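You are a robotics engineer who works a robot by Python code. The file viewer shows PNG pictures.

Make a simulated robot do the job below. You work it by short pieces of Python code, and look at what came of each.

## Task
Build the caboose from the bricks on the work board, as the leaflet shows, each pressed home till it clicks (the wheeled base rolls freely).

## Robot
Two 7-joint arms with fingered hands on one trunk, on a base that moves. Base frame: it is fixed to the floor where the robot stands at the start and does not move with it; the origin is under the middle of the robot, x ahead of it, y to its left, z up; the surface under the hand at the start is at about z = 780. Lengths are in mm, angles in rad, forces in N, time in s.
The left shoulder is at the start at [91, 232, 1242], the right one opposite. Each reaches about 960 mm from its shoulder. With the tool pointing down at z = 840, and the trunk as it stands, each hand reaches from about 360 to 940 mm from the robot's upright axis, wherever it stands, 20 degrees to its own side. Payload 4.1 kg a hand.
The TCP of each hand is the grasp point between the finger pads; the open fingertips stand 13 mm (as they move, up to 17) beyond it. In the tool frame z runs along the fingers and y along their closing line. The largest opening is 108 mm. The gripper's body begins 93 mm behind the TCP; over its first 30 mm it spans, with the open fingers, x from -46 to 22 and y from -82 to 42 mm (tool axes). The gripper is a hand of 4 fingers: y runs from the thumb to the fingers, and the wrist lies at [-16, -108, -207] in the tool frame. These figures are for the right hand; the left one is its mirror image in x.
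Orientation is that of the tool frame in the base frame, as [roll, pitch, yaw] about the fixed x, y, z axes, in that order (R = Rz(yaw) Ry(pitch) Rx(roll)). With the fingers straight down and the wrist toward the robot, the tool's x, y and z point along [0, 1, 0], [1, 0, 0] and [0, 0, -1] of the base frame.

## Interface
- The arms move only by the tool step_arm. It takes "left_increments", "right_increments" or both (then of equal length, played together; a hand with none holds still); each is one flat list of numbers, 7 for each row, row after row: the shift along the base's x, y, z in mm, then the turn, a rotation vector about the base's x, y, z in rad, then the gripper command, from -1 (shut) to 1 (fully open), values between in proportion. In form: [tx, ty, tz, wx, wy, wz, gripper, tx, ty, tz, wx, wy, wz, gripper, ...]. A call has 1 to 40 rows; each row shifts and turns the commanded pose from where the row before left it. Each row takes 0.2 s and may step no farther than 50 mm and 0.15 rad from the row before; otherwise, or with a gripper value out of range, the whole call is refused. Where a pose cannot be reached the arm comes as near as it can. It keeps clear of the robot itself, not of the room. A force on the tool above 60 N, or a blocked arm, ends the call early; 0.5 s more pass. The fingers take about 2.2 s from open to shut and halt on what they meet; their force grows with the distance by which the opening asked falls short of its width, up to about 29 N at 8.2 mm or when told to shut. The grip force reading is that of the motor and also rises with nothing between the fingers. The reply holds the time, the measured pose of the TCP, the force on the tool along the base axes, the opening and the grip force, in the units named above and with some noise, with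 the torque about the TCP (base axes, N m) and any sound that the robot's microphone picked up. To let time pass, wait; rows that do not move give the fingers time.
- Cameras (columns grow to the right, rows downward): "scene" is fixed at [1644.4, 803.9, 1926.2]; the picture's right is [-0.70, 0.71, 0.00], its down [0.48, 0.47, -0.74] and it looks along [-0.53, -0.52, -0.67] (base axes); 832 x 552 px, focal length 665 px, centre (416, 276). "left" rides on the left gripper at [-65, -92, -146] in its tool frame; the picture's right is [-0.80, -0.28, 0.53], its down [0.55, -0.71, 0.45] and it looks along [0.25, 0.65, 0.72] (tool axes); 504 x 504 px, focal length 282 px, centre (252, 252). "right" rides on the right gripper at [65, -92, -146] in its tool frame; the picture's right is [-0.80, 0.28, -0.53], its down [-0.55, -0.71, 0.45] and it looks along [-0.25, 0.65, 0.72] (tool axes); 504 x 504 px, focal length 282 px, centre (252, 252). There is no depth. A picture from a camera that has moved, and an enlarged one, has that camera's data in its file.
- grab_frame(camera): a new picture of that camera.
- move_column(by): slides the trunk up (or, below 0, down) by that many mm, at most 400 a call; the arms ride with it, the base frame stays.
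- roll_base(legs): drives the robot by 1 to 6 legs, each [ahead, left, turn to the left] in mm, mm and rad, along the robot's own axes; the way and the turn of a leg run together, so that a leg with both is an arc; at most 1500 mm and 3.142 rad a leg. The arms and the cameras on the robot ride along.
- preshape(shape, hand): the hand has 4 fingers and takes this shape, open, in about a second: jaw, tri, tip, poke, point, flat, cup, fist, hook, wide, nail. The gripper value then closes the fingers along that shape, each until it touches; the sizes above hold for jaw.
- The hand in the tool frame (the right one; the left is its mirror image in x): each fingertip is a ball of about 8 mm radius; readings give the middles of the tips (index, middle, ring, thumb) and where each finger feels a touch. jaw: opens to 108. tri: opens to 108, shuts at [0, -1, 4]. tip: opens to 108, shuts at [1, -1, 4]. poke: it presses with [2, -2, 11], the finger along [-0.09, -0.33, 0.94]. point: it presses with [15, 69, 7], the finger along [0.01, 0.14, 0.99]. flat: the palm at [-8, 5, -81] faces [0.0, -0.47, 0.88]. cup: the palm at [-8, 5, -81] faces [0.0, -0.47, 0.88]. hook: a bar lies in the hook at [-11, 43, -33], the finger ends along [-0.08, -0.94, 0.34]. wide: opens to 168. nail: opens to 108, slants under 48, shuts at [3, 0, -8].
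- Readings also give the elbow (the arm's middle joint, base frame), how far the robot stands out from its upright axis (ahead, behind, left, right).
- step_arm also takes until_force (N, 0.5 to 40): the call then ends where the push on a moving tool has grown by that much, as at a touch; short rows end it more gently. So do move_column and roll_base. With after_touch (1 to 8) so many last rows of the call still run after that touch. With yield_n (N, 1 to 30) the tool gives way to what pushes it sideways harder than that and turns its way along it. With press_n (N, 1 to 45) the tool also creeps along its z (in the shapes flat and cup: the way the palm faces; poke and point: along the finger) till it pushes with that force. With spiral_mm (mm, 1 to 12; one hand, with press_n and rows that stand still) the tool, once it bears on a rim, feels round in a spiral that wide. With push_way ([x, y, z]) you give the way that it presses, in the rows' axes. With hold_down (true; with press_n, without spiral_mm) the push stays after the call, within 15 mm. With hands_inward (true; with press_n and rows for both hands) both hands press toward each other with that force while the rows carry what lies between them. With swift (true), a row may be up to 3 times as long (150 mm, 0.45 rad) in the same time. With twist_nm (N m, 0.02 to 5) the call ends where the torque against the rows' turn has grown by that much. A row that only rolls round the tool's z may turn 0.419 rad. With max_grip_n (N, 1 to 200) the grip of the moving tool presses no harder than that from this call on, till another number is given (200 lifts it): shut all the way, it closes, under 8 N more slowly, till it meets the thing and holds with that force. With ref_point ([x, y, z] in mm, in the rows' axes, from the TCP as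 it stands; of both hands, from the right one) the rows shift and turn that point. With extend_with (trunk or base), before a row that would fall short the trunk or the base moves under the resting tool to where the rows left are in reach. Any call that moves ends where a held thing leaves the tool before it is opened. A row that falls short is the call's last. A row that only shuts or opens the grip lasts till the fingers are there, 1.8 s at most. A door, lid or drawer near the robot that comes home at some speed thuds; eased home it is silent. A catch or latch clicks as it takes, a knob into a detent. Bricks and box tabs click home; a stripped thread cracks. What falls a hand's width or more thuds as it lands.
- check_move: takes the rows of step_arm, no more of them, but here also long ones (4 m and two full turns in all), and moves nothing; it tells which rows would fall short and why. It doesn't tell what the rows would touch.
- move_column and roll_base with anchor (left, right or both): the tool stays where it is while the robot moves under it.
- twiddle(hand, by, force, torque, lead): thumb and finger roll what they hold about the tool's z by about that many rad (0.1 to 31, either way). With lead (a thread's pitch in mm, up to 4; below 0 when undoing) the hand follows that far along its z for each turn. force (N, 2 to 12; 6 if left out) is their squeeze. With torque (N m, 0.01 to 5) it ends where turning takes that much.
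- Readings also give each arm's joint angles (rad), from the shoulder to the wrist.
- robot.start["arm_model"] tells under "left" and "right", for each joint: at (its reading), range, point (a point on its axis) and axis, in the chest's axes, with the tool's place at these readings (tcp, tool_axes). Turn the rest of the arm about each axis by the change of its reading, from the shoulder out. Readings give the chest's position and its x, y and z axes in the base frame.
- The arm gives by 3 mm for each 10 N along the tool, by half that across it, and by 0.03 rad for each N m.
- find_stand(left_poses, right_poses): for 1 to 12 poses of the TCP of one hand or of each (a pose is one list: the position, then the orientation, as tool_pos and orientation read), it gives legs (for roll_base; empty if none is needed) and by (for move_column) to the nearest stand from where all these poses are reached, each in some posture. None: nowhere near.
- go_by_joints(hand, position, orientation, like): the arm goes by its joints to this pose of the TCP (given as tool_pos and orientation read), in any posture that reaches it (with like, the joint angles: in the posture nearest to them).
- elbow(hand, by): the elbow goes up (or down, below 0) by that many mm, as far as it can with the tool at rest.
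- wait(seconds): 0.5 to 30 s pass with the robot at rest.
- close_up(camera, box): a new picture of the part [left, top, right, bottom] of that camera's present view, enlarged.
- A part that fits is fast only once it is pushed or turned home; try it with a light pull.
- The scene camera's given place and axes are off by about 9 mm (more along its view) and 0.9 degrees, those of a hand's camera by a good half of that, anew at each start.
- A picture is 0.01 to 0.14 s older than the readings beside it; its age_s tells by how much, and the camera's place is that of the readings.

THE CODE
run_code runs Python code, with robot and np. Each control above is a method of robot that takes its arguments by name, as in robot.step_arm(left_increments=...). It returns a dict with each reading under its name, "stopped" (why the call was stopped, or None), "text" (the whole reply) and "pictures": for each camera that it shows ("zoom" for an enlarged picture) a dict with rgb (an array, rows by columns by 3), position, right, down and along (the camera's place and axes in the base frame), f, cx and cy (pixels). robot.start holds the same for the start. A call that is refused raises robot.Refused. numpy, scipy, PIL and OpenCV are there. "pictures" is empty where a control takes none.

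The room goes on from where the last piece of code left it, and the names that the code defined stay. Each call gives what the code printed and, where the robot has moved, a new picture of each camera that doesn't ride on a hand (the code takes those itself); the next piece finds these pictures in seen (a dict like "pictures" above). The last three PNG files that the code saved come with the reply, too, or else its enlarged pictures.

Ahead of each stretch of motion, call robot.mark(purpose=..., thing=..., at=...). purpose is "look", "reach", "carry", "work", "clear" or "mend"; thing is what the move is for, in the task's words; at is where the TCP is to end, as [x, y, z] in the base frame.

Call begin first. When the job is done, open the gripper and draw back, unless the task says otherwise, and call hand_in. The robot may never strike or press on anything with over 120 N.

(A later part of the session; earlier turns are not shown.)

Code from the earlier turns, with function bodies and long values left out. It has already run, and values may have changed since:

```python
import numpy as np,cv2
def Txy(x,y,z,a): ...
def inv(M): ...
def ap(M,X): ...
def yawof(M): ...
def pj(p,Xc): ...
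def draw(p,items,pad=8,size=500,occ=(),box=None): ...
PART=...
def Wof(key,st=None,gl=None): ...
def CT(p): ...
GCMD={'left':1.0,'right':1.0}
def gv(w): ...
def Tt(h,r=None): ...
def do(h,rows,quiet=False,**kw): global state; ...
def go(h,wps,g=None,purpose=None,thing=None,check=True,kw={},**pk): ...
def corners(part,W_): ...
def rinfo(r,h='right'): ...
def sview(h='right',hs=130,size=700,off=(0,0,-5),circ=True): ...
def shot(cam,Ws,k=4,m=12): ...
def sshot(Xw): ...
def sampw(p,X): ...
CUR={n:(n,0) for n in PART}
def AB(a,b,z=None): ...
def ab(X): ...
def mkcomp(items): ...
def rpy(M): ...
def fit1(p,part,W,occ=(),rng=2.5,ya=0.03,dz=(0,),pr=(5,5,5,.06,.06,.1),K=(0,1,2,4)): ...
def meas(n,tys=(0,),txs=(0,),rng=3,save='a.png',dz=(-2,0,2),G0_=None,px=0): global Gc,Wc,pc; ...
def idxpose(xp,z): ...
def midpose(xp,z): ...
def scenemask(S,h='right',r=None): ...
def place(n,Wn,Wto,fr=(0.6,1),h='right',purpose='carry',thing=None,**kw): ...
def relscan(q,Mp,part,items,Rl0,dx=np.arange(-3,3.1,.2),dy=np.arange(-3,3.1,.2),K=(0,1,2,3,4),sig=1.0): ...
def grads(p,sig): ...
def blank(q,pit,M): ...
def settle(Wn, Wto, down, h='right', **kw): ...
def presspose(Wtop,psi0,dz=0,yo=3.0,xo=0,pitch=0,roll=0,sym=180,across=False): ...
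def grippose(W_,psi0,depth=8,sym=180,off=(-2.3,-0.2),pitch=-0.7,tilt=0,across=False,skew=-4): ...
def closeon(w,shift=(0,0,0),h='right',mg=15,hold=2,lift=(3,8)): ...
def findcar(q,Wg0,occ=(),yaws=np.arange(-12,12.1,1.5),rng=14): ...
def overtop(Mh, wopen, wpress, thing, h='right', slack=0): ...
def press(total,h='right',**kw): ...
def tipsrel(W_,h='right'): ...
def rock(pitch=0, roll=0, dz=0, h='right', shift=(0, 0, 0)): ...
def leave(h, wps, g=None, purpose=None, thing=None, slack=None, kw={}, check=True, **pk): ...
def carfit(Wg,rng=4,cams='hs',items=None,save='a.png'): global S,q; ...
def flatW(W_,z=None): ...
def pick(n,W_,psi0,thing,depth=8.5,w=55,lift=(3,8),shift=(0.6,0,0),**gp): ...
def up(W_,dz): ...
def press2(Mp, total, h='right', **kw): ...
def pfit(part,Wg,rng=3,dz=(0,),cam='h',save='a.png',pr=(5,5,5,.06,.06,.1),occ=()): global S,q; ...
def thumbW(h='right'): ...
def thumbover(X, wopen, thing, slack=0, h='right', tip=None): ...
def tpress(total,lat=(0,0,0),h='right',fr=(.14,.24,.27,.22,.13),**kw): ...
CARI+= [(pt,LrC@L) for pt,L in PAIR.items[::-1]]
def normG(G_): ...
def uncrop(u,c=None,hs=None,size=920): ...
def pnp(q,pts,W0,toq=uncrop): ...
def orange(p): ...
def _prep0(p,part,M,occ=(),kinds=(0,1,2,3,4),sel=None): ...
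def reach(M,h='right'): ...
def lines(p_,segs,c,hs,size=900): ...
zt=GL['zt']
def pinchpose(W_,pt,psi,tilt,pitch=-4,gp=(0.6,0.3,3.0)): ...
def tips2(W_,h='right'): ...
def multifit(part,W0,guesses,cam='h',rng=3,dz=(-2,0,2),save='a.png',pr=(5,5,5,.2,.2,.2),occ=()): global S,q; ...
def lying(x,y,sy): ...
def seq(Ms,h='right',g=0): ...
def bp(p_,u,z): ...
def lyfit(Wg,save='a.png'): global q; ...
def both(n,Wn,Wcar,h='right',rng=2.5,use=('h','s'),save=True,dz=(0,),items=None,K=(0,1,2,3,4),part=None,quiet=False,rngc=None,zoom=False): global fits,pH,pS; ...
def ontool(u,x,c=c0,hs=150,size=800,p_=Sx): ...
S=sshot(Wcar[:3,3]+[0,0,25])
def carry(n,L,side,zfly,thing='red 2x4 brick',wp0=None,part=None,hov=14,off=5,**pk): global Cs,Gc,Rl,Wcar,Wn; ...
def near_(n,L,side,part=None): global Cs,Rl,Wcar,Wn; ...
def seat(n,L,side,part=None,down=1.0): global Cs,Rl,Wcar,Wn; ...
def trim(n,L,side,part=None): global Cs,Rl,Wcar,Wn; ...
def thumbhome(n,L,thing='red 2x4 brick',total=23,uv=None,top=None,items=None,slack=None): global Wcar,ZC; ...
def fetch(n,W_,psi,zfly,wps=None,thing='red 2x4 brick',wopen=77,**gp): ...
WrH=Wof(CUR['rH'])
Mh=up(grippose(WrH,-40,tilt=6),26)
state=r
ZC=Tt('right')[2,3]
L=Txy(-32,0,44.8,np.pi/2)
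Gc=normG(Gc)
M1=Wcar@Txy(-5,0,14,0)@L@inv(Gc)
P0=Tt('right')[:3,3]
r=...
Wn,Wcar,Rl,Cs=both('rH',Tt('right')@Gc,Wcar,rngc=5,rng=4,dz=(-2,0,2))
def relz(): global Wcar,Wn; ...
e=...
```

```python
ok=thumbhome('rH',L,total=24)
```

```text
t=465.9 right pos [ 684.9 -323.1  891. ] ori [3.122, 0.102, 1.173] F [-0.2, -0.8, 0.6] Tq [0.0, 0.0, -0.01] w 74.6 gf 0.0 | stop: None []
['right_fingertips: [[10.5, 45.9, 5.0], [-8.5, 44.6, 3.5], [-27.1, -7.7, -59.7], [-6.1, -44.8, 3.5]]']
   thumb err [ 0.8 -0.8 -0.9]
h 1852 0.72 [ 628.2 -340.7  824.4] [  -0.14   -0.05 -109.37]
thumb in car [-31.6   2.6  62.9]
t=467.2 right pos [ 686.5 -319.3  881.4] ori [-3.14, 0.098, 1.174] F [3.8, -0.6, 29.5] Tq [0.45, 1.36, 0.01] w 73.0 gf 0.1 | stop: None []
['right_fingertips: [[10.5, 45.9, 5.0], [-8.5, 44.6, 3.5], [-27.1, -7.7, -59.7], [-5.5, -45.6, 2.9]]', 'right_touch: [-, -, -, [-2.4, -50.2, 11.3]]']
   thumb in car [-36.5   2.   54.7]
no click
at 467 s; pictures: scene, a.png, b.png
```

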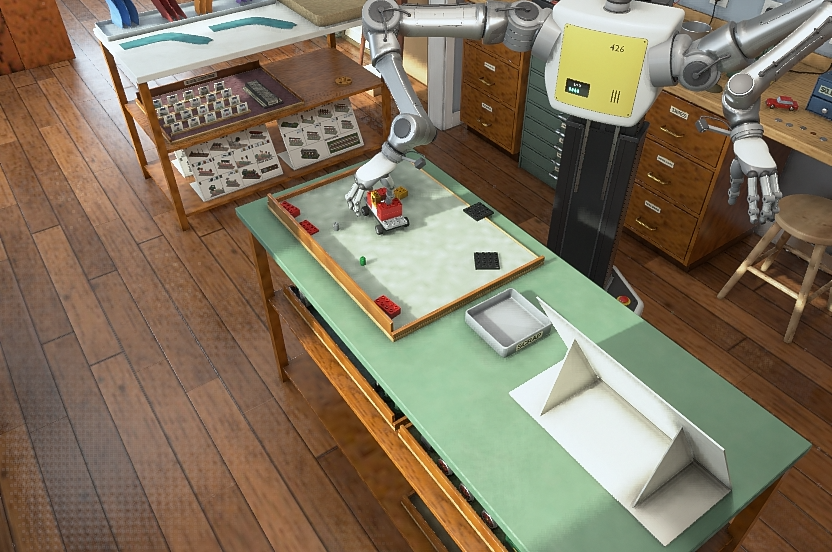

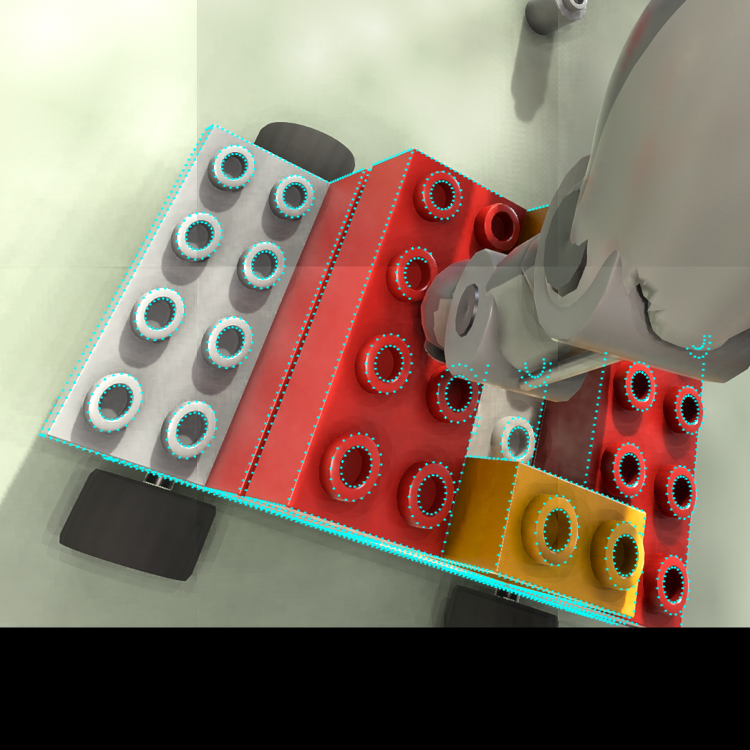

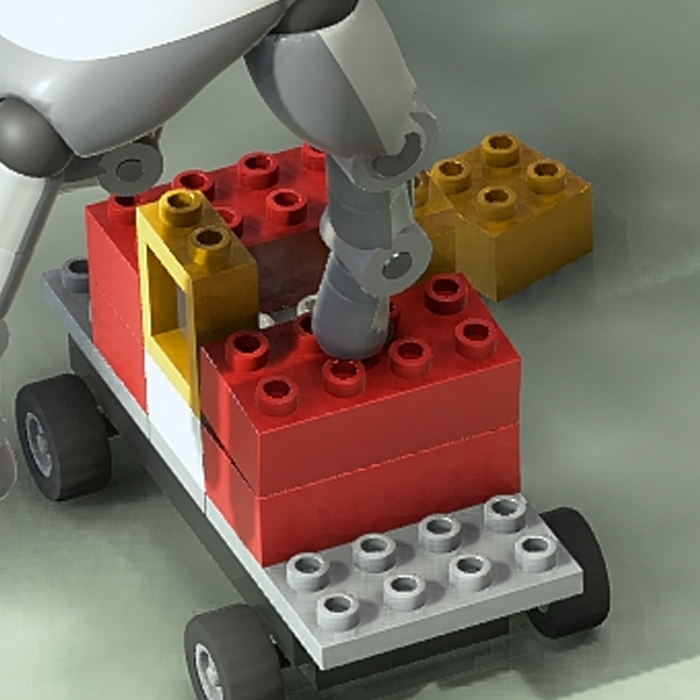

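```python
ok=tpress(6,fr=(.4,.35,.25));ZC-=6;print(ok)
sview('right',170,circ=False,off=(-5,-45,10)).save('b.png')
```

```text
t=468.4 right pos [ 686.3 -319.9  880.3] ori [-3.119, 0.097, 1.178] F [3.5, -1.9, 37.0] Tq [0.66, 1.78, -0.01] w 75.7 gf 0.0 | stop: None ['heard: click']
['right_fingertips: [[10.5, 45.9, 5.0], [-8.5, 44.6, 3.5], [-27.1, -7.7, -59.7], [-5.6, -46.9, 2.9]]', 'right_touch: [-, -, -, [-1.8, -51.8, 11.4]]']
   thumb in car [-35.7   0.7  54.6]
True
at 468 s; pictures: scene, b.png
```

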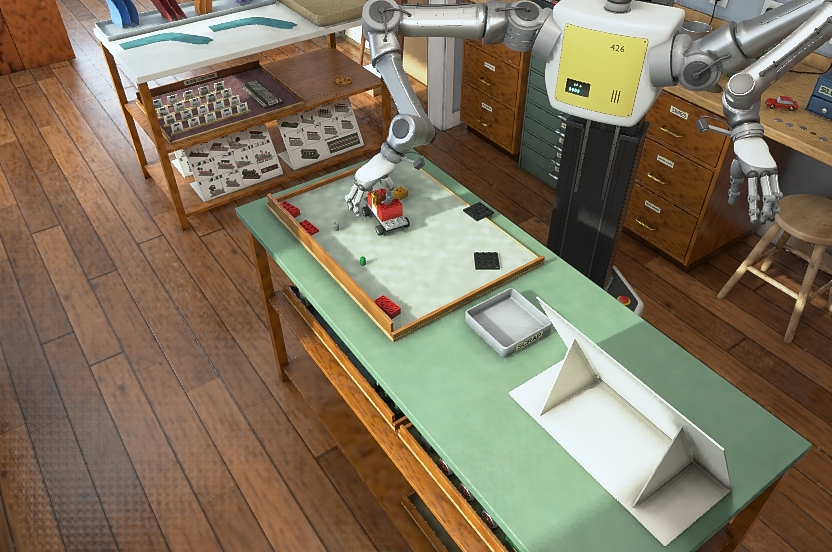

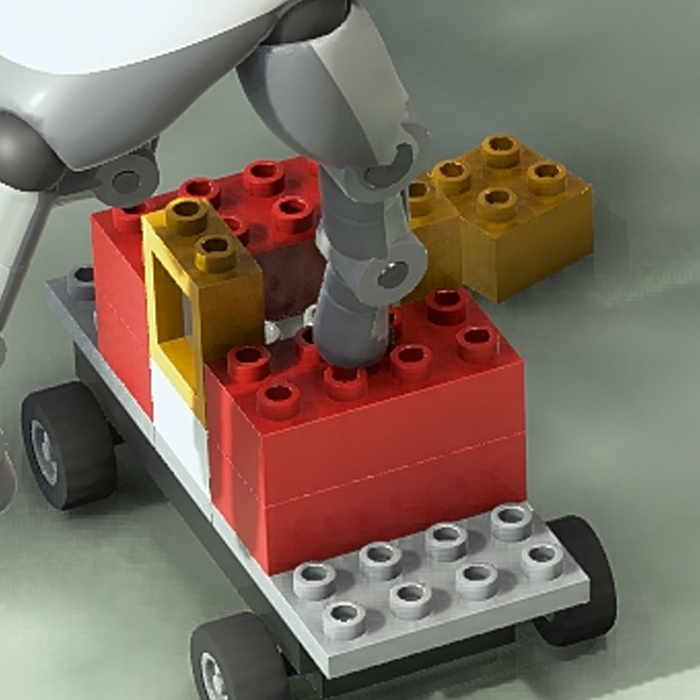

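```python
CARI.append((PART['rH'],L));Wcar=up(Wcar,823.7-Wcar[2,3])
WrG=Wof(CUR['rG']);WrD=Wof(CUR['rD']);print(ab(WrG[:3,3]),ab(WrD[:3,3]))
Mu=up(Tt('right'),45)
for nm,W_,psi,tl,pi_ in(('G',WrG,93,15,-0.7),('G',WrG,93,20,-0.7),('G',WrG,-87,-12,-0.7),('G',WrG,-87,0,-0.7),('D',WrD,88,8,-.7),('D',WrD,88,15,-.7)):
    Mg=grippose(W_,psi,tilt=tl,pitch=pi_);print(nm,psi,tl,seq([Mu,up(Mg,80),Mg]))
print(state['chest position'],state['robot x, y, heading'])
```

```text
[441.28  58.59] [432.87 557.38]
G 93 15 right hand would fall short: row 2, 3 (row 2: the arm is stretched; short by 14.0 mm and 0.105 rad; the last pose is in reach with the trunk moved by -200.0 mm; with extend_with the robot looks for a place from which the rows are in reach)
G 93 20 right hand would fall short: row 3 (row 3: the arm is stretched; short by 69.0 mm and 0.0 rad; the last pose is in reach with the trunk moved by -100.0 mm; with extend_with the robot looks for a place from which the rows are in reach)
G -87 -12 every row is in reach
G -87 0 every row is in reach
D 88 8 every row is in reach
D 88 15 every row is in reach
[7.4, -67.4, 1217.2] [5.0, -70.3, 0.256]
at 468 s; pictures: scene
```

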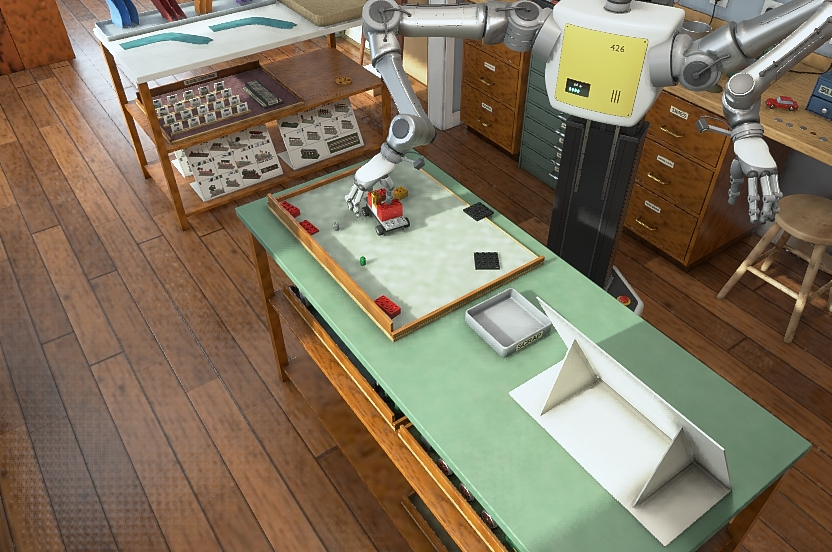

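```python
GG=dict(tilt=-10,off=(1.2,-0.2))
fetch('rG',WrG,-87,925,wps=[[770,-520,900]],wopen=75,depth=8,**GG)
print(ab(Wc[:3,3]))
segs=[(AB(a_,10,z_),AB(a_,120,z_),col) for a_,z_,col in((465,zt,(0,255,255)),(470,zt,(255,0,255)),(465,zt+46,(0,255,0)),(470,zt+46,(255,0,0)))]+[(AB(400,b_,z_),AB(465,b_,z_),col) for b_,z_,col in((0,zt,(0,255,255)),(5,zt,(255,0,255)))]
q=shot('right',[corners(PART['rG'],Wc)],m=50)
lines(q,segs,pj(q,ap(inv(CT(q))@Wc,[0,0,-10])),260).save('b.png')
```

```text
t=471.9 right pos [ 794.6 -568.4  830.9] ori [3.09, -0.168, -0.017] F [-0.9, 0.3, 0.4] Tq [0.01, -0.02, 0.03] w 73.5 gf 0.1 | stop: None []
   err [-0.34 -3.12 -1.27] [-38.52   7.05 -13.11] rows 15
[1.094, 1.223, -1.705, 1.302, 1.04, -1.257, 2.506]
rG in tool [-1.39 -5.92 20.43] world [ 795.83 -564.18  810.55] rpy deg [-0.24  0.51 93.59] n 404 inl 0.92
tips in part [[-51.7, -4.6, 19.3], [-48.7, 14.2, 17.7], [40.5, 3.4, 14.6]]
[440.17  59.38]
at 472 s; pictures: scene, a.png, b.png
```

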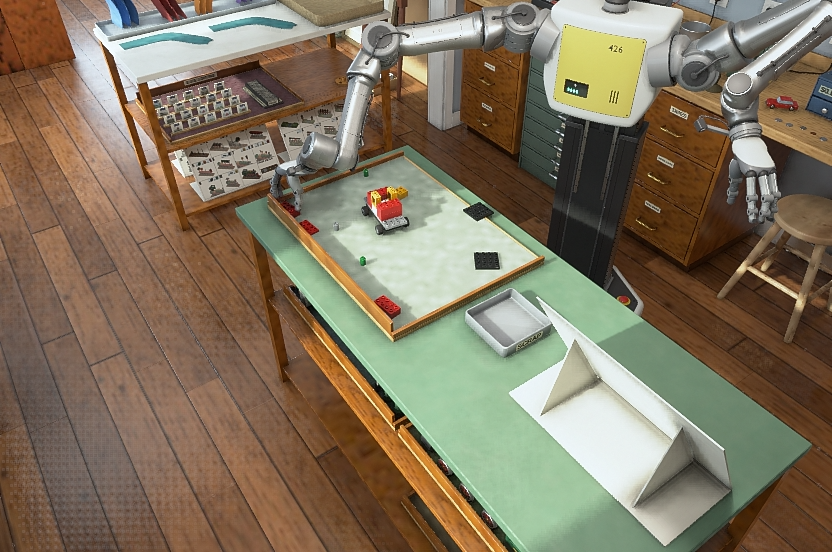

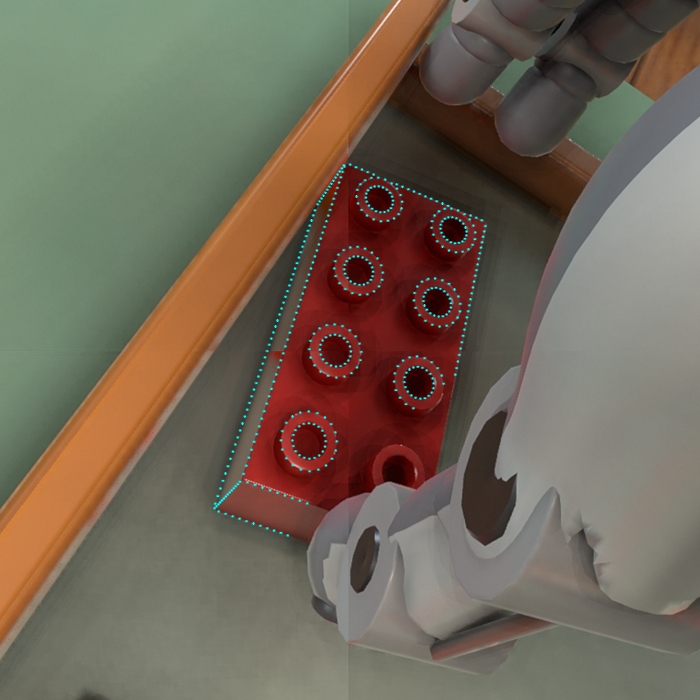

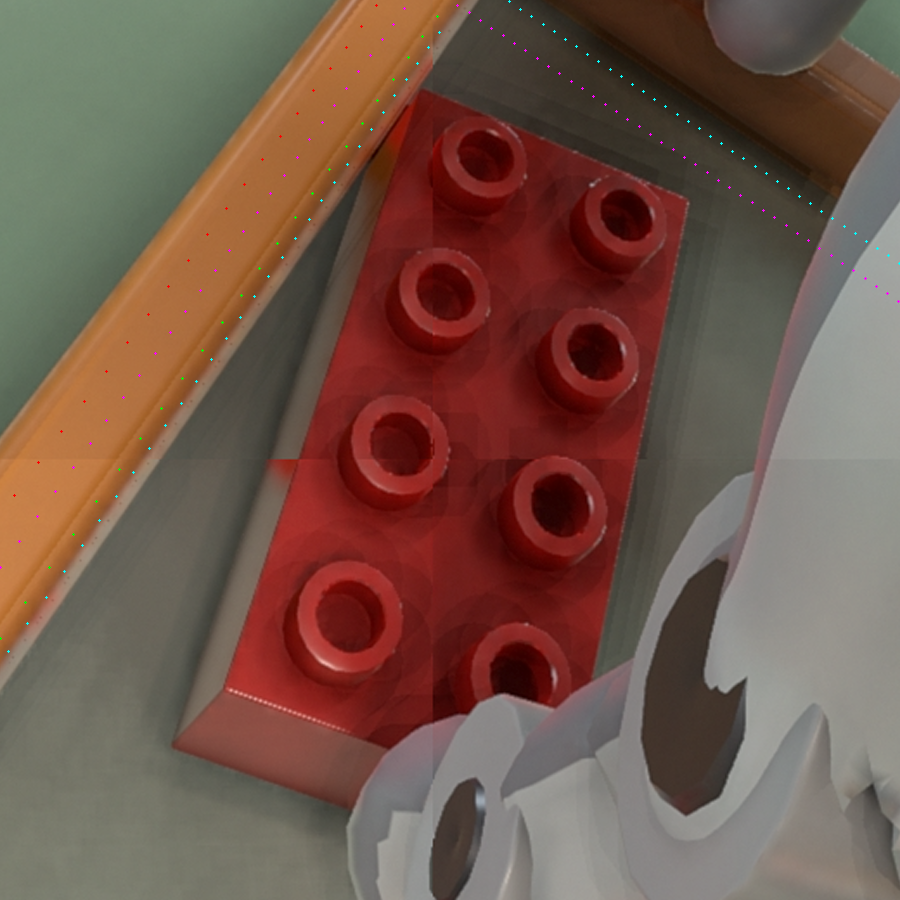

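```python
W_=flatW(Wc);Mg=grippose(W_,-87,depth=8.2,tilt=-10,off=(1.2,1.8))
r=go('right',[Mg],None,'reach','red 2x4 brick',nmin=4,kw=dict(until_force=4));rinfo(r);print(tipsrel(W_))
meas('rG',G0_=inv(Tt('right'))@W_,rng=3)
```

```text
t=474.1 right pos [ 793.6 -562.5  808.2] ori [3.13, -0.175, -0.006] F [-0.1, -0.3, -0.9] Tq [0.01, -0.01, 0.01] w 73.5 gf 0.0 | stop: None []
   err [-0.4  -0.17  2.34] [ 0.8  -0.48 -0.91] rows 4
['right_fingertips: [[10.5, 45.9, 5.0], [-8.5, 44.6, 3.5], [-27.1, -7.7, -59.7], [-5.7, -45.3, 3.2]]']
[[-44.8, -5.8, -4.9], [-42.2, 13.0, -6.8], [47.3, 4.0, -7.0]]
rG in tool [ 2.86  1.86 -2.84] world [ 797.12 -564.71  811.04] rpy deg [-0.21  0.09 93.57] n 354 inl 0.93
tips in part [[-44.6, -5.7, -6.0], [-42.0, 13.1, -7.8], [47.5, 4.0, -7.8]]
at 474 s; pictures: scene, a.png
```

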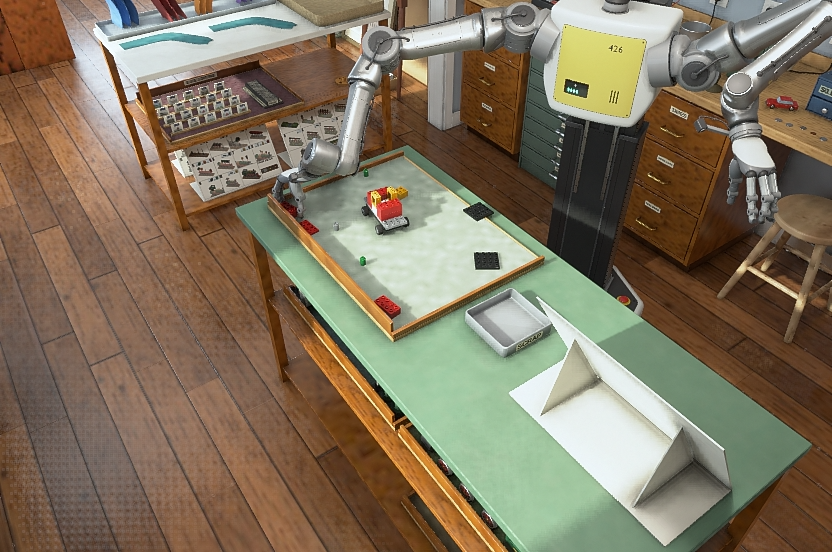

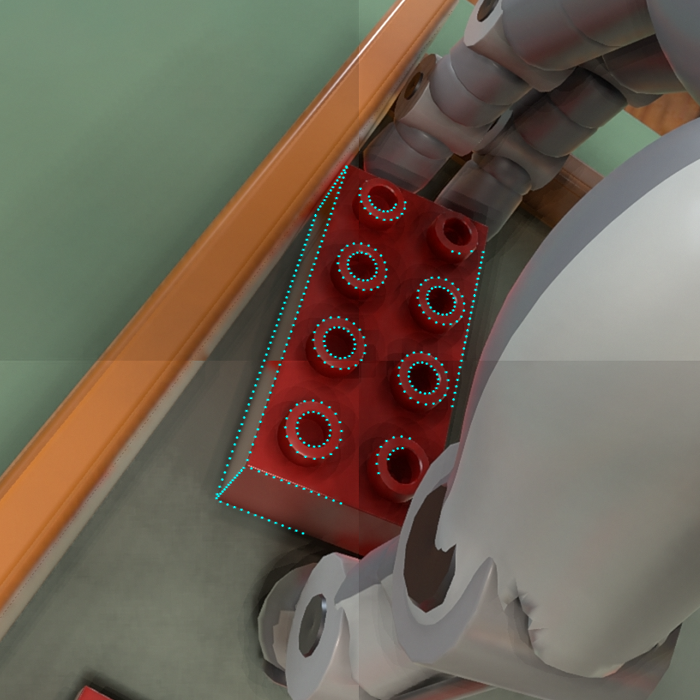

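```python
G_=Gc.copy();g=gv(55);Rt=Tt('right')[:3,:3]
robot.mark(purpose='carry',thing='red 2x4 brick',at=[float(v) for v in Tt('right')[:3,3]+[-6,0,12]])
d=Rt@[0,1.2,0]+[0,0,-1.3]
r=do('right',[list(d)+[0,0,0,GCMD['right']],[0,0,0,0,0,0,g],[0,0,0,0,0,0,g],[0,0,0,0,0,0,g],[-1.5,0,3,0,0,0,g],[-5,1,9,0,0,0,g]],max_grip_n=15);rinfo(r)
meas('rG',G0_=G_,rng=4)
```

```text
t=476.4 right pos [ 787.2 -561.3  818.8] ori [3.13, -0.177, -0.006] F [0.6, 0.5, -0.1] Tq [0.0, -0.01, -0.03] w 58.0 gf 10.9 | stop: None []
['right_fingertips: [[11.3, 37.0, 4.6], [-9.4, 38.1, 3.9], [-27.1, -4.4, -70.6], [-3.7, -37.6, 2.7]]', 'right_touch: [[9.8, 31.5, 4.8], [-9.2, 30.8, 4.9], -, [-2.5, -32.1, 2.7]]']
rG in tool [ 3.17 -0.78 -3.11] world [ 789.68 -561.76  822.14] rpy deg [ 0.47  0.21 92.43] n 292 inl 0.97
tips in part [[-38.3, -7.4, -5.8], [-38.3, 13.1, -8.9], [37.0, 3.8, -7.2]]
at 476 s; pictures: scene, a.png
```

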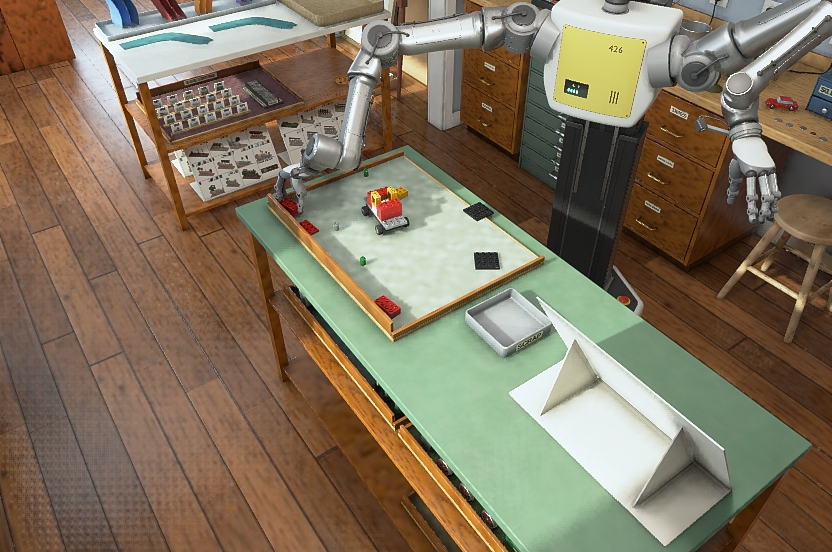

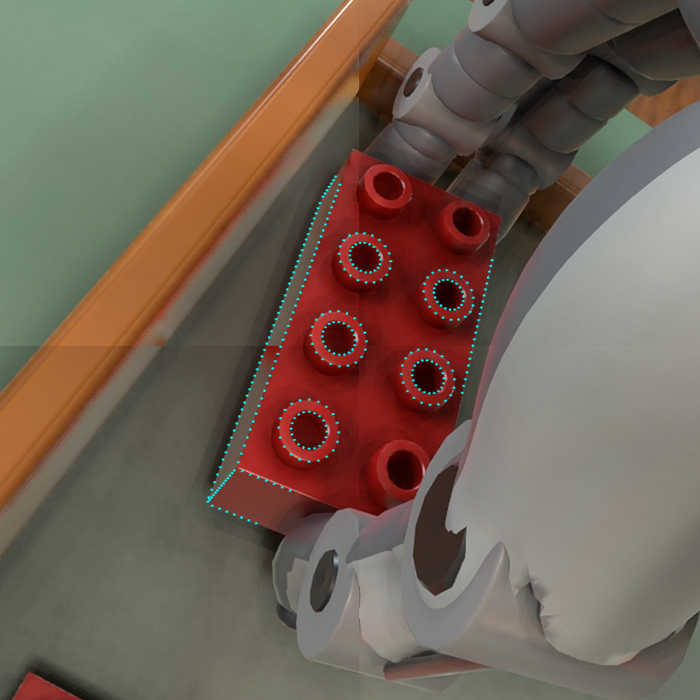

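```python
def scar(rng=6,save=None):
    global S,Wcar
    S=sshot(Wcar[:3,3]+[0,0,30]);scenemask(S)
    f=fit1(S,mkcomp(CARI),up(Wcar,822.3-Wcar[2,3]),rng=rng,pr=(4,4,1,.01,.01,.06));W2=CT(S)@f['M'];print('car',f['n'],round(f['inl'],2),np.round(W2[:3,3],1),rpy(W2))
    if save:draw(S,[(mkcomp(CARI),f['M'])],pad=10,size=750).save(save)
    if f['inl']>0.45:Wcar=Txy(W2[0,3]+0.8,W2[1,3]+1.0,823.7,yawof(W2))
    else:raise RuntimeError('car lost')
scar(save='b.png')
L=Txy(32,0,64,np.pi/2)
Gc=normG(Gc);M1=Wcar@Txy(5,0,14,0)@L@inv(Gc);P0=Tt('right')[:3,3]
r=go('right',[[P0[0]-30,P0[1]+20,885],M1[:3,3]+Wcar[:3,0]*35+[0,0,8],M1],None,'carry','red 2x4 brick',rad=30,rspan=(0.15,0.85));rinfo(r);print(r['right_joint angles'])
Wn,Wcar,Rl,Cs=both('rG',Tt('right')@Gc,Wcar,rngc=4,rng=4,dz=(-2,0,2));print(tipsrel(Wn))
```

```text
car 2275 0.62 [ 627.1 -340.5  822.1] [  -0.07   -0.17 -109.38]
t=480.0 right pos [ 615.1 -378.6  898. ] ori [3.139, -0.184, 1.178] F [-0.6, 0.6, 0.4] Tq [0.0, 0.0, -0.06] w 57.8 gf 9.8 | stop: None []
   err [-0.27 -1.52 -0.07] [ 1.28  4.35 -3.2 ] rows 15
['right_fingertips: [[9.6, 36.6, 3.9], [-9.4, 38.1, 3.9], [-27.6, -3.9, -71.1], [-3.7, -37.6, 2.7]]', 'right_touch: [[9.5, 31.0, 4.2], [-10.0, 33.0, 3.5], -, [-2.8, -31.5, 2.9]]']
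[1.026, 1.7, -1.766, 2.292, 0.286, -0.909, 2.227]
h part n 352 inl 0.97 d [ 0.2  0.  -0.5] [ 0.6 -0.1  0.1]
h car  n 1919 inl 0.8 d [-0.8 -0.6 -0.6] [-0.1  0.1  0.1]
s part n 491 inl 0.68 d [-2.1 -7.9 -5.8] [ 0.   0.2 -0. ]
s car  n 2075 inl 0.61 d [ 1.1 -0.4 -1.6] [-0.  -0.2 -0. ]
part in car [39.24  0.93 77.96] +- [0.23 0.23 0.27] rpy [ 0.51  0.19 89.89] cost 1.1 car [ 628.  -338.9  823.7] -109.37
[[37.2, 5.6, -5.5], [37.7, -13.2, -8.9], [-37.6, -3.8, -7.2]]
at 480 s; pictures: scene, b.png, a.png
```

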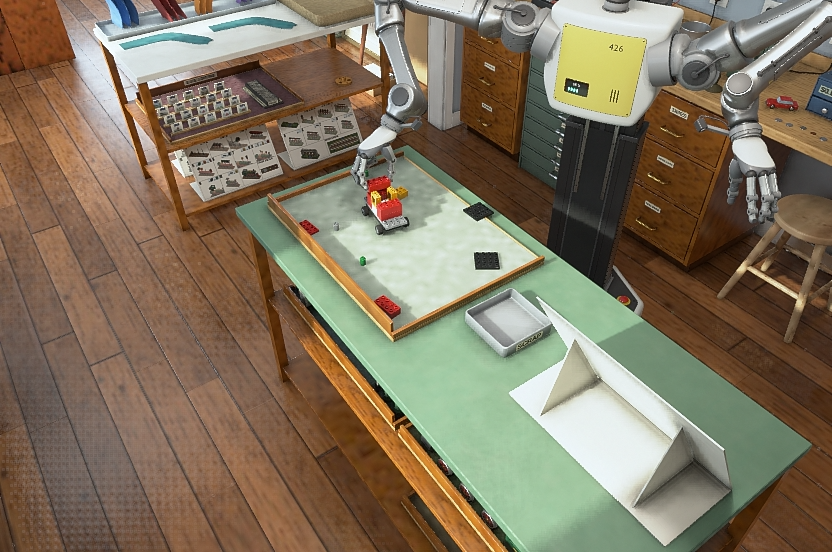

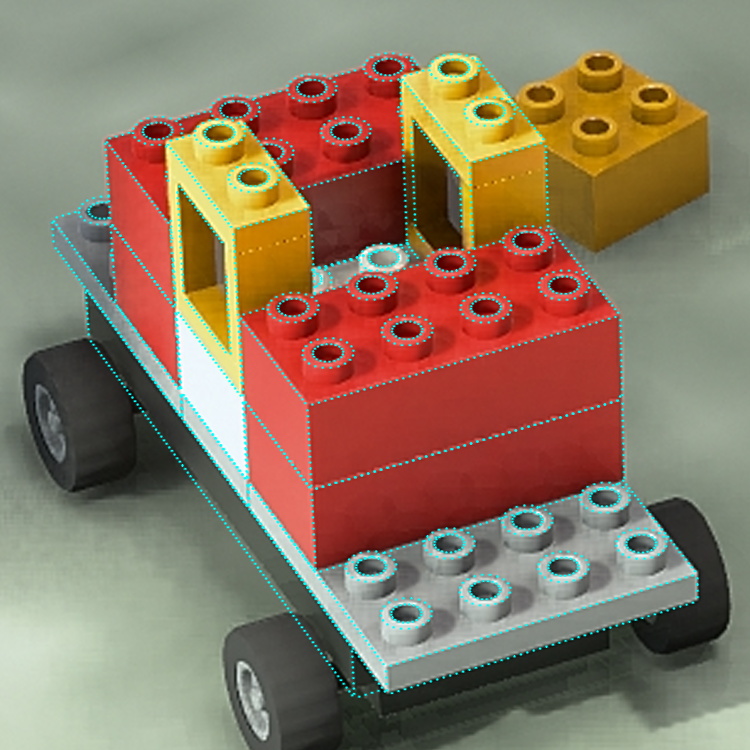

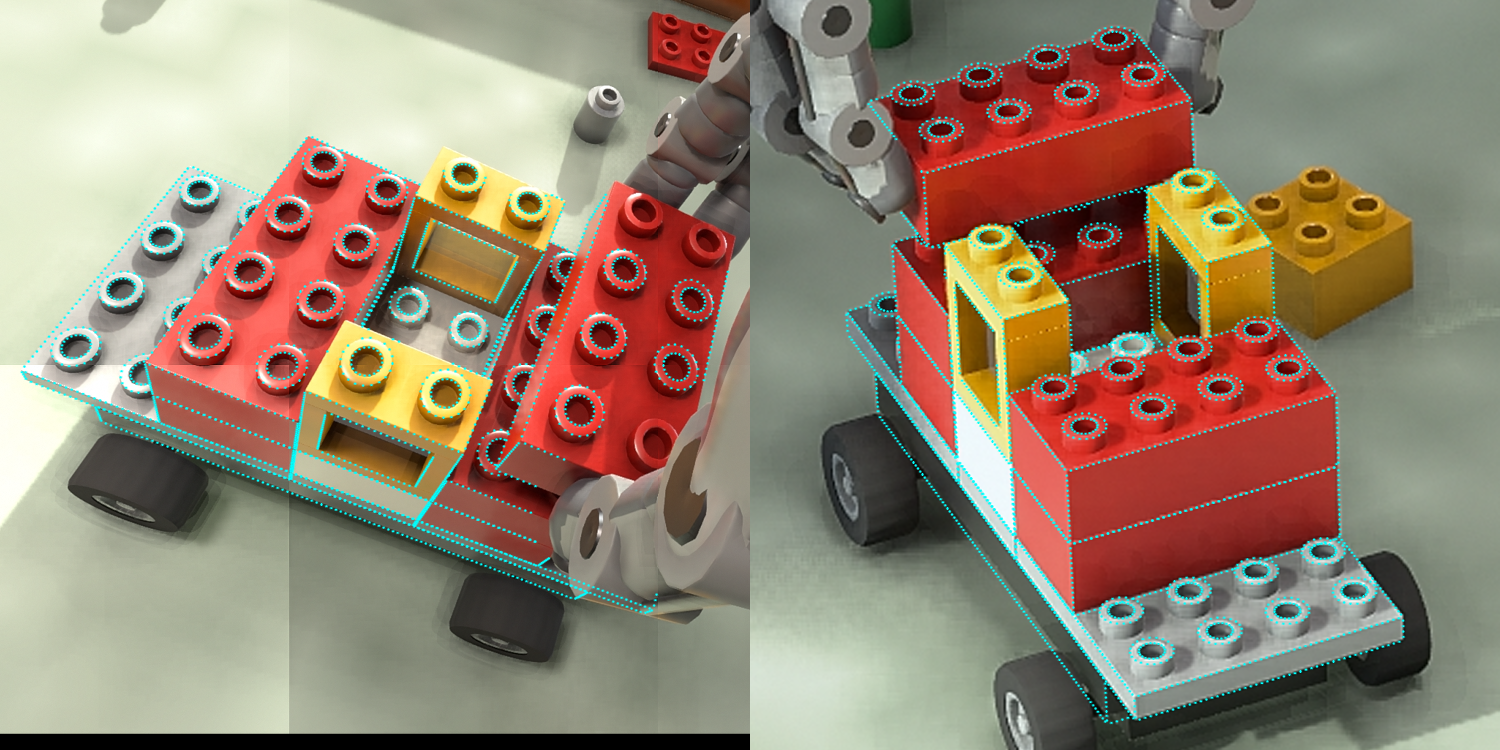

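```python
e=near_('rG',L,1)
if e>1.8:e=trim('rG',L,1)
if e<1.8:seat('rG',L,1)
```

```text
t=481.1 right pos [ 614.3 -372.1  891. ] ori [3.132, -0.18, 1.179] F [-0.4, 0.6, -0.2] Tq [-0.02, -0.03, 0.0] w 57.7 gf 9.8 | stop: None []
['right_fingertips: [[9.6, 36.6, 3.9], [-9.4, 38.1, 3.9], [-27.6, -3.9, -71.1], [-3.7, -37.6, 2.7]]', 'right_touch: [[10.1, 30.3, 3.6], [-9.1, 31.9, 4.2], -, [-2.9, -31.5, 3.1]]']
h part n 321 inl 0.97 d [-0.1  1.2 -0.2] [0.4 0.1 0.2]
h car  n 1748 inl 0.77 d [-0.1 -1.7 -0.6] [-0.2  0.1  0. ]
s part n 449 inl 0.68 d [-0.2 -4.1 -4. ] [-0.   0.3  0. ]
s car  n 1862 inl 0.62 d [ 1.2  0.  -1. ] [ 0.  -0.2 -0. ]
part in car [32.16 -0.48 71.01] +- [0.23 0.22 0.26] rpy [ 0.59 -0.08 90.05] cost 1.6 car [ 627.4 -338.8  823.6] -109.39
error [-0.48 -0.16  7.01] [ 0.59 -0.08  0.05]
t=482.6 right pos [ 617.1 -370.3  885.7] ori [3.13, -0.165, 1.185] F [-0.8, 0.2, 6.2] Tq [0.04, -0.02, 0.04] w 58.1 gf 10.6 | stop: None []
['right_fingertips: [[9.6, 36.6, 3.9], [-9.4, 38.1, 3.9], [-27.6, -3.9, -71.1], [-4.5, -37.1, 2.8]]', 'right_touch: [[8.7, 30.9, 4.0], [-9.3, 32.1, 4.1], -, [-2.9, -31.0, 2.7]]']
h part n 297 inl 0.97 d [-1.1 -1.3  0.6] [ 1.2  0.  -0.1]
h car  n 1730 inl 0.76 d [-1.7  0.2 -1. ] [-0.2 -0.   0.3]
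s part n 463 inl 0.66 d [-2.1 -6.  -2.2] [ 1.   0.3 -0.3]
s car  n 1787 inl 0.62 d [-0.7  0.9 -1. ] [-0.1 -0.1  0.2]
part in car [32.51 -0.02 67.11] +- [0.23 0.22 0.26] rpy [ 0.96 -0.04 90.02] cost 1.1 car [ 628.6 -337.4  823.6] -109.17
error [-0.02 -0.51  3.11] [ 0.96 -0.04  0.02]
at 483 s; pictures: scene, a.png
```

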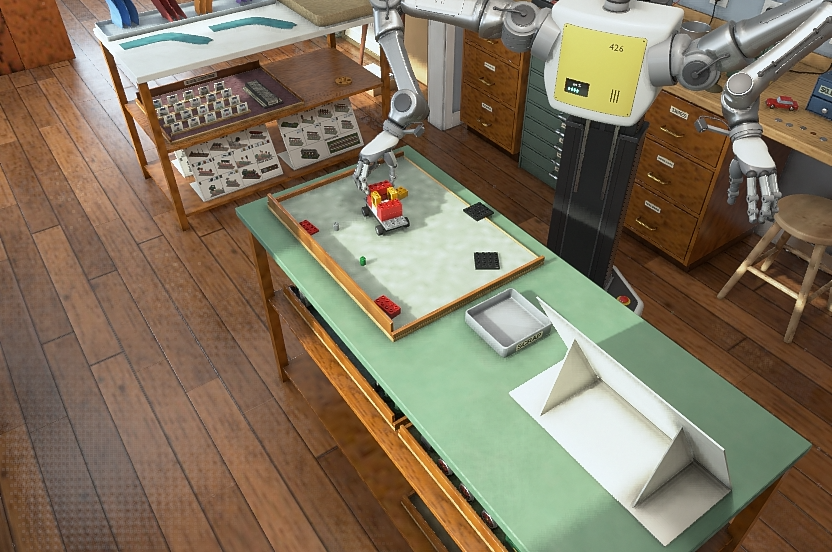

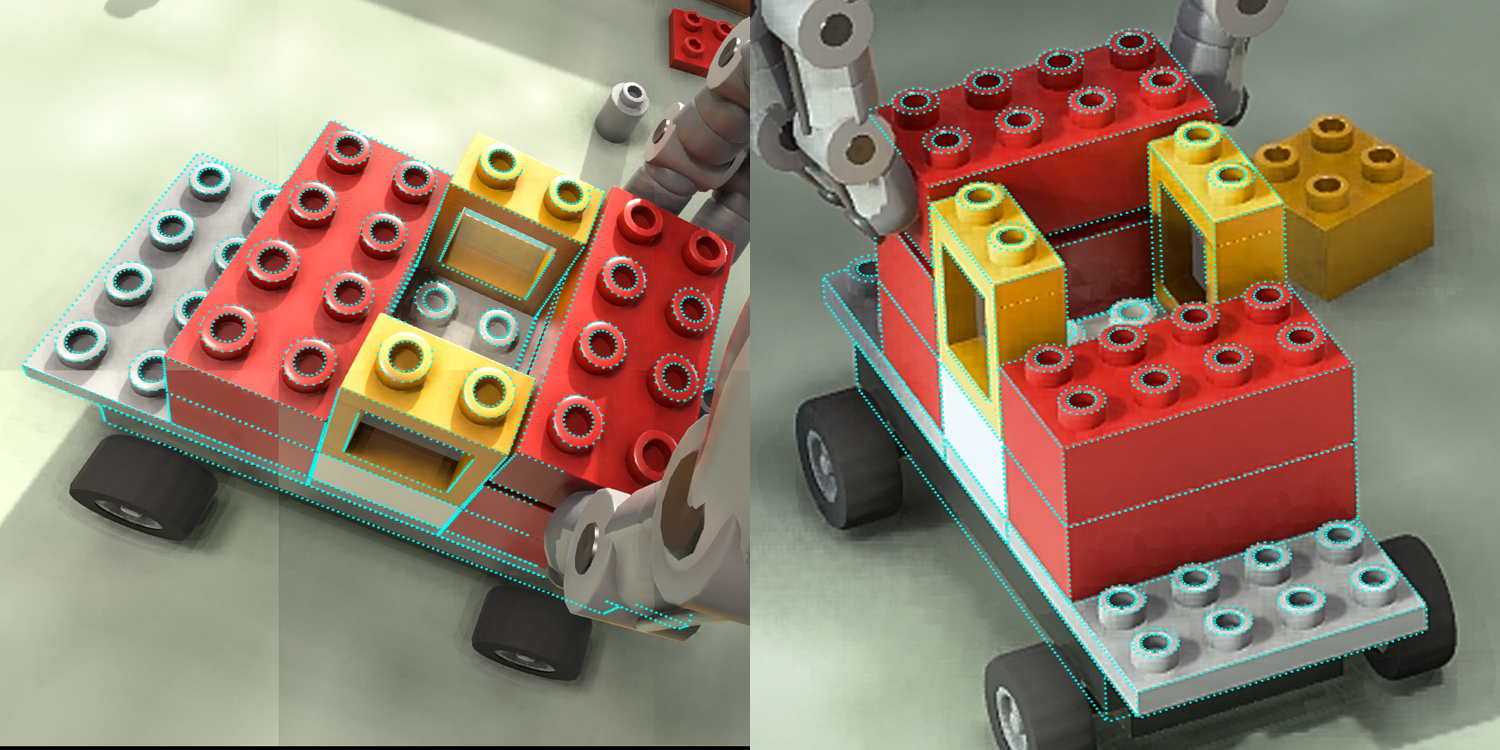

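```python
ok=thumbhome('rG',L,total=25,uv=(33,2))
```

```text
t=485.5 right pos [ 663.1 -383.3  911.7] ori [3.133, -0.164, 1.186] F [-0.2, 0.2, -0.2] Tq [0.01, -0.02, 0.02] w 74.9 gf 0.0 | stop: None []
['right_fingertips: [[10.3, 45.3, 4.7], [-9.5, 45.6, 4.0], [-27.1, -6.5, -60.0], [-5.6, -45.7, 3.8]]']
   thumb err [-0.8 -1.4 -0.7]
h 2550 0.66 [ 628.5 -338.7  825.1] [  -0.1    -0.01 -109.22]
thumb in car [33.3  1.5 81.6]
t=487.0 right pos [ 663.4 -379.7  899.6] ori [-3.123, -0.161, 1.181] F [2.8, -1.3, 30.0] Tq [0.24, 1.35, 0.05] w 73.5 gf 0.0 | stop: None ['heard: click']
['right_fingertips: [[10.3, 45.3, 4.7], [-9.5, 45.6, 4.0], [-27.1, -6.5, -60.0], [-4.9, -43.8, 1.9]]', 'right_touch: [-, -, -, [-10.6, -48.1, 9.9]]']
   thumb in car [29.5  2.4 72.7]
CLICK
at 487 s; pictures: scene, a.png, b.png
```

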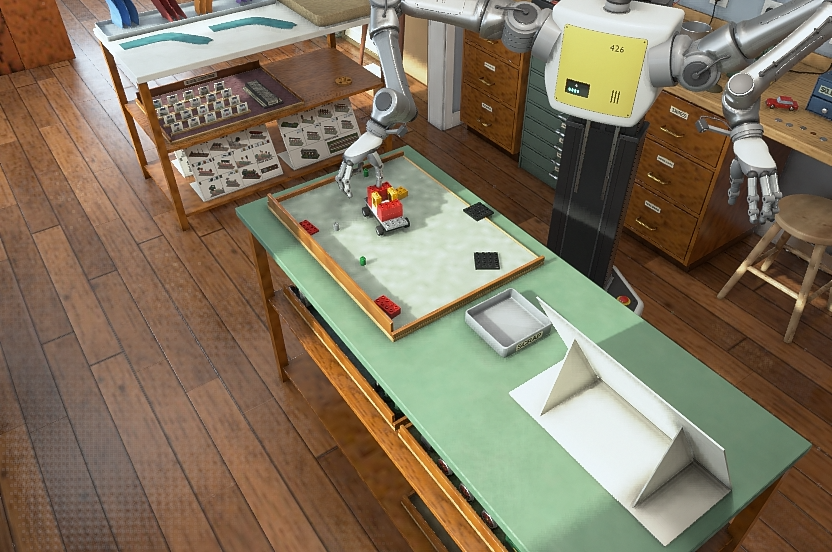

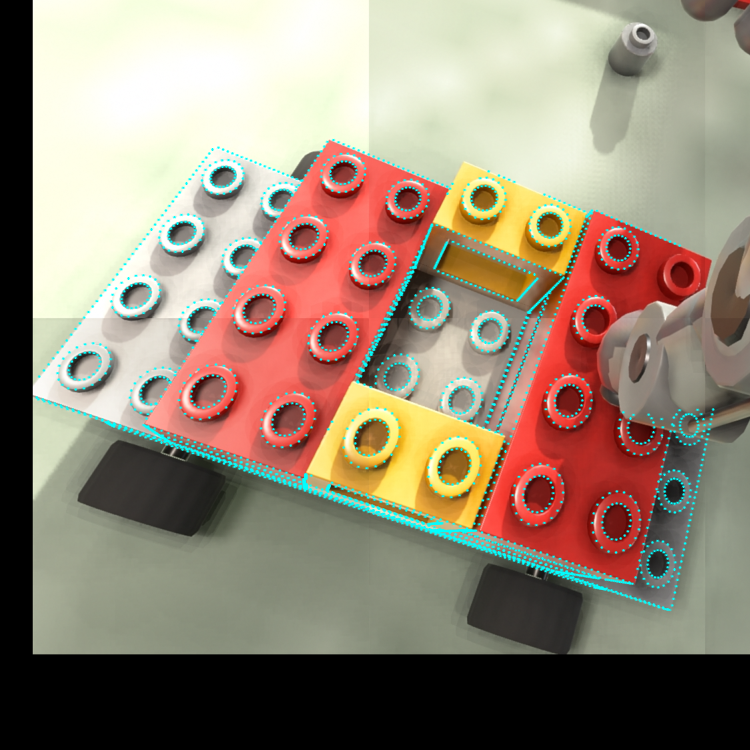

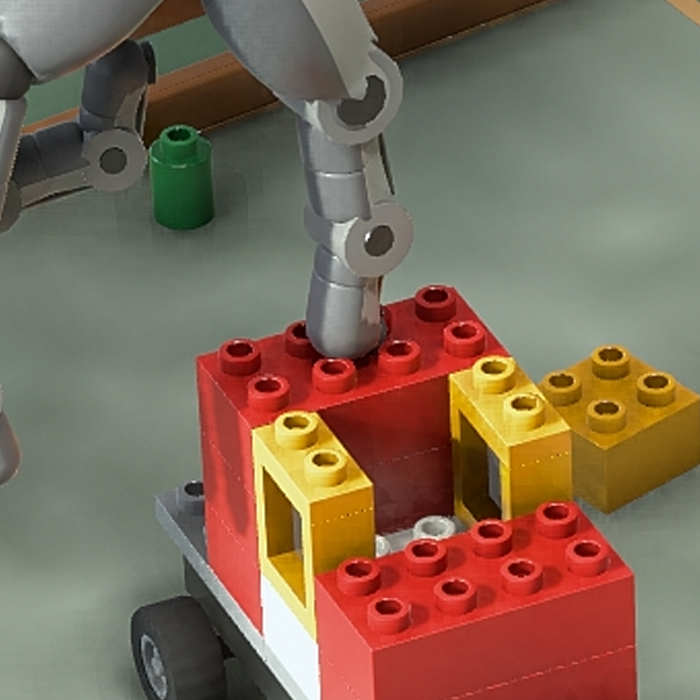

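```python
CARI.append((PART['rG'],L))
fetch('rD',WrD,88,928,wps=[[850,-110,895]],wopen=77,depth=8.7,tilt=10)
print(ab(Wc[:3,3]))
```

```text
t=492.8 right pos [869.6 -74.7 830.8] ori [3.103, 0.165, 3.029] F [0.0, 0.1, -0.1] Tq [0.01, -0.03, 0.0] w 80.0 gf 0.1 | stop: None []
   err [-1.76 -2.83 -0.48] [26.72  6.56  4.46] rows 22
[1.388, 0.557, -2.435, 0.59, 0.463, 0.777, 1.197]
rD in tool [-0.54  0.34 20.03] world [873.97 -73.77 810.39] rpy deg [  0.     0.47 -92.19] n 414 inl 0.95
tips in part [[-46.2, -9.4, 14.8], [-44.5, 7.9, 18.7], [47.3, -1.6, 16.4]]
[432.84 555.92]
at 493 s; pictures: scene, a.png
```

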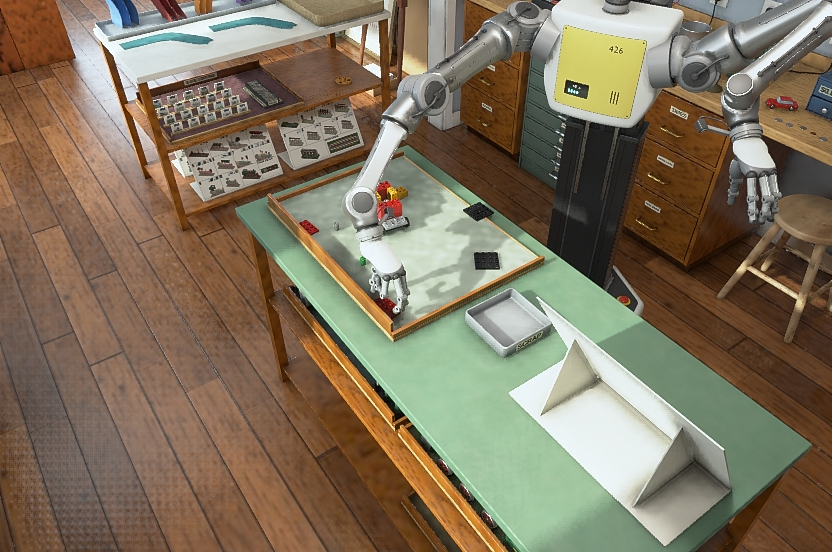

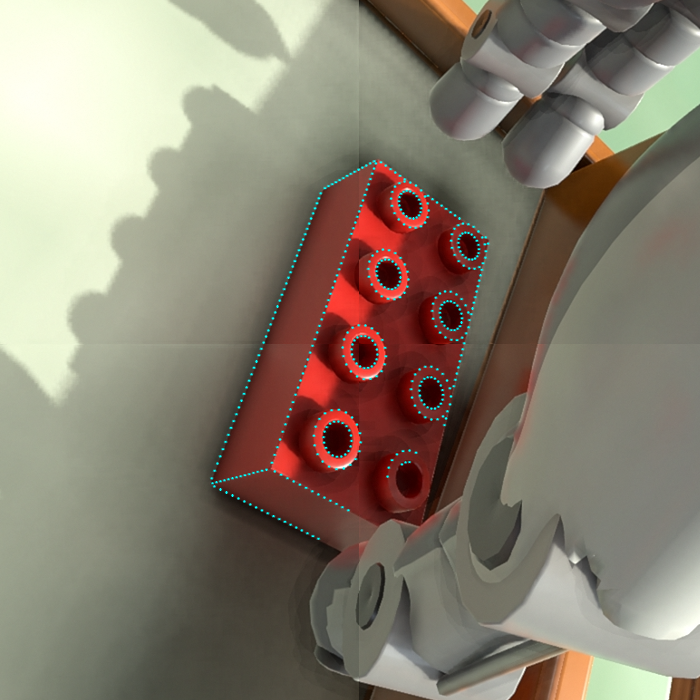

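```python
G=pick('rD',flatW(Wc),88,'red 2x4 brick',depth=8.7,tilt=10)
scar()
```

```text
t=494.6 right pos [872.3 -73.5 806.9] ori [3.122, 0.178, 3.035] F [1.1, -0.2, 1.1] Tq [0.03, 0.01, -0.01] w 80.0 gf 0.1 | stop: stopped in row 3 (right hand): the force on the tool changed by as much as was asked; the commanded pose now lies on the row's line, as far along as the tool got ["stopped in row 3 (right hand): the force on the tool changed by as much as was asked; the commanded pose now lies on the row's line, as far along as the tool got"]
   err [ 1.22 -0.2   1.87] [ 6.66 -4.23  4.91] rows 3
   tips [[-47.0, -7.3, -8.9], [-45.4, 10.0, -4.8], [46.4, 0.8, -6.1]]
Traceback (most recent call last):
  File "code277", line 2, in <module>
    G=pick('rD',flatW(Wc),88,'red 2x4 brick',depth=8.7,tilt=10)
  File "code184", line 7, in pick
    if r['stopped']:raise RuntimeError('touch')
                    ^^^^^^^^^^^^^^^^^^^^^^^^^^^
RuntimeError: touch
at 495 s; pictures: scene
```

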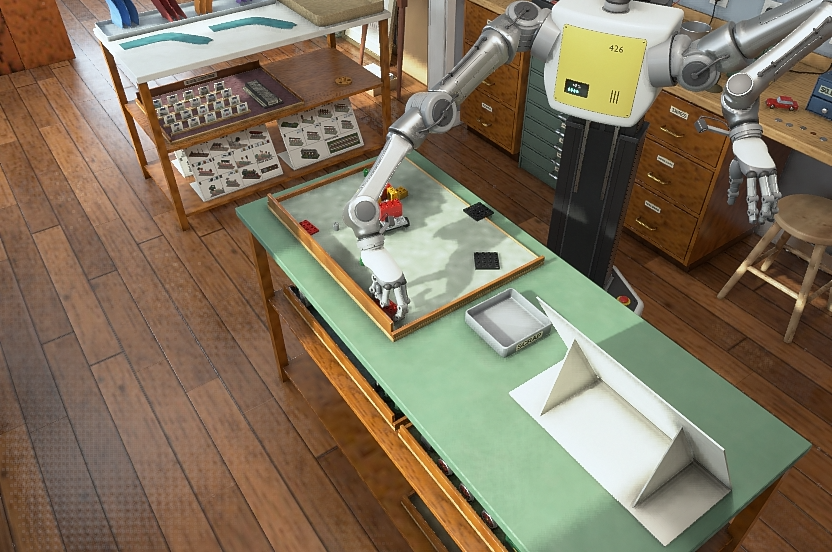

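```python
rinfo(state)
meas('rD',G0_=inv(Tt('right'))@flatW(Wc),rng=3)
sview('right',200,circ=False,size=800).save('b.png')
```

```text
['right_fingertips: [[9.6, 46.2, 4.7], [-8.2, 45.8, 3.7], [-27.4, -8.3, -58.5], [-5.1, -46.4, 2.7]]', 'right_touch: [[14.4, 48.7, 12.7], -, -, -]']
rD in tool [-2.72  0.41 -4.  ] world [874.85 -72.01 810.53] rpy deg [  0.02   0.43 -91.96] n 319 inl 0.96
tips in part [[-46.5, -7.4, -10.1], [-44.9, 9.9, -6.0], [46.9, 0.3, -6.8]]
at 495 s; pictures: a.png, b.png
```

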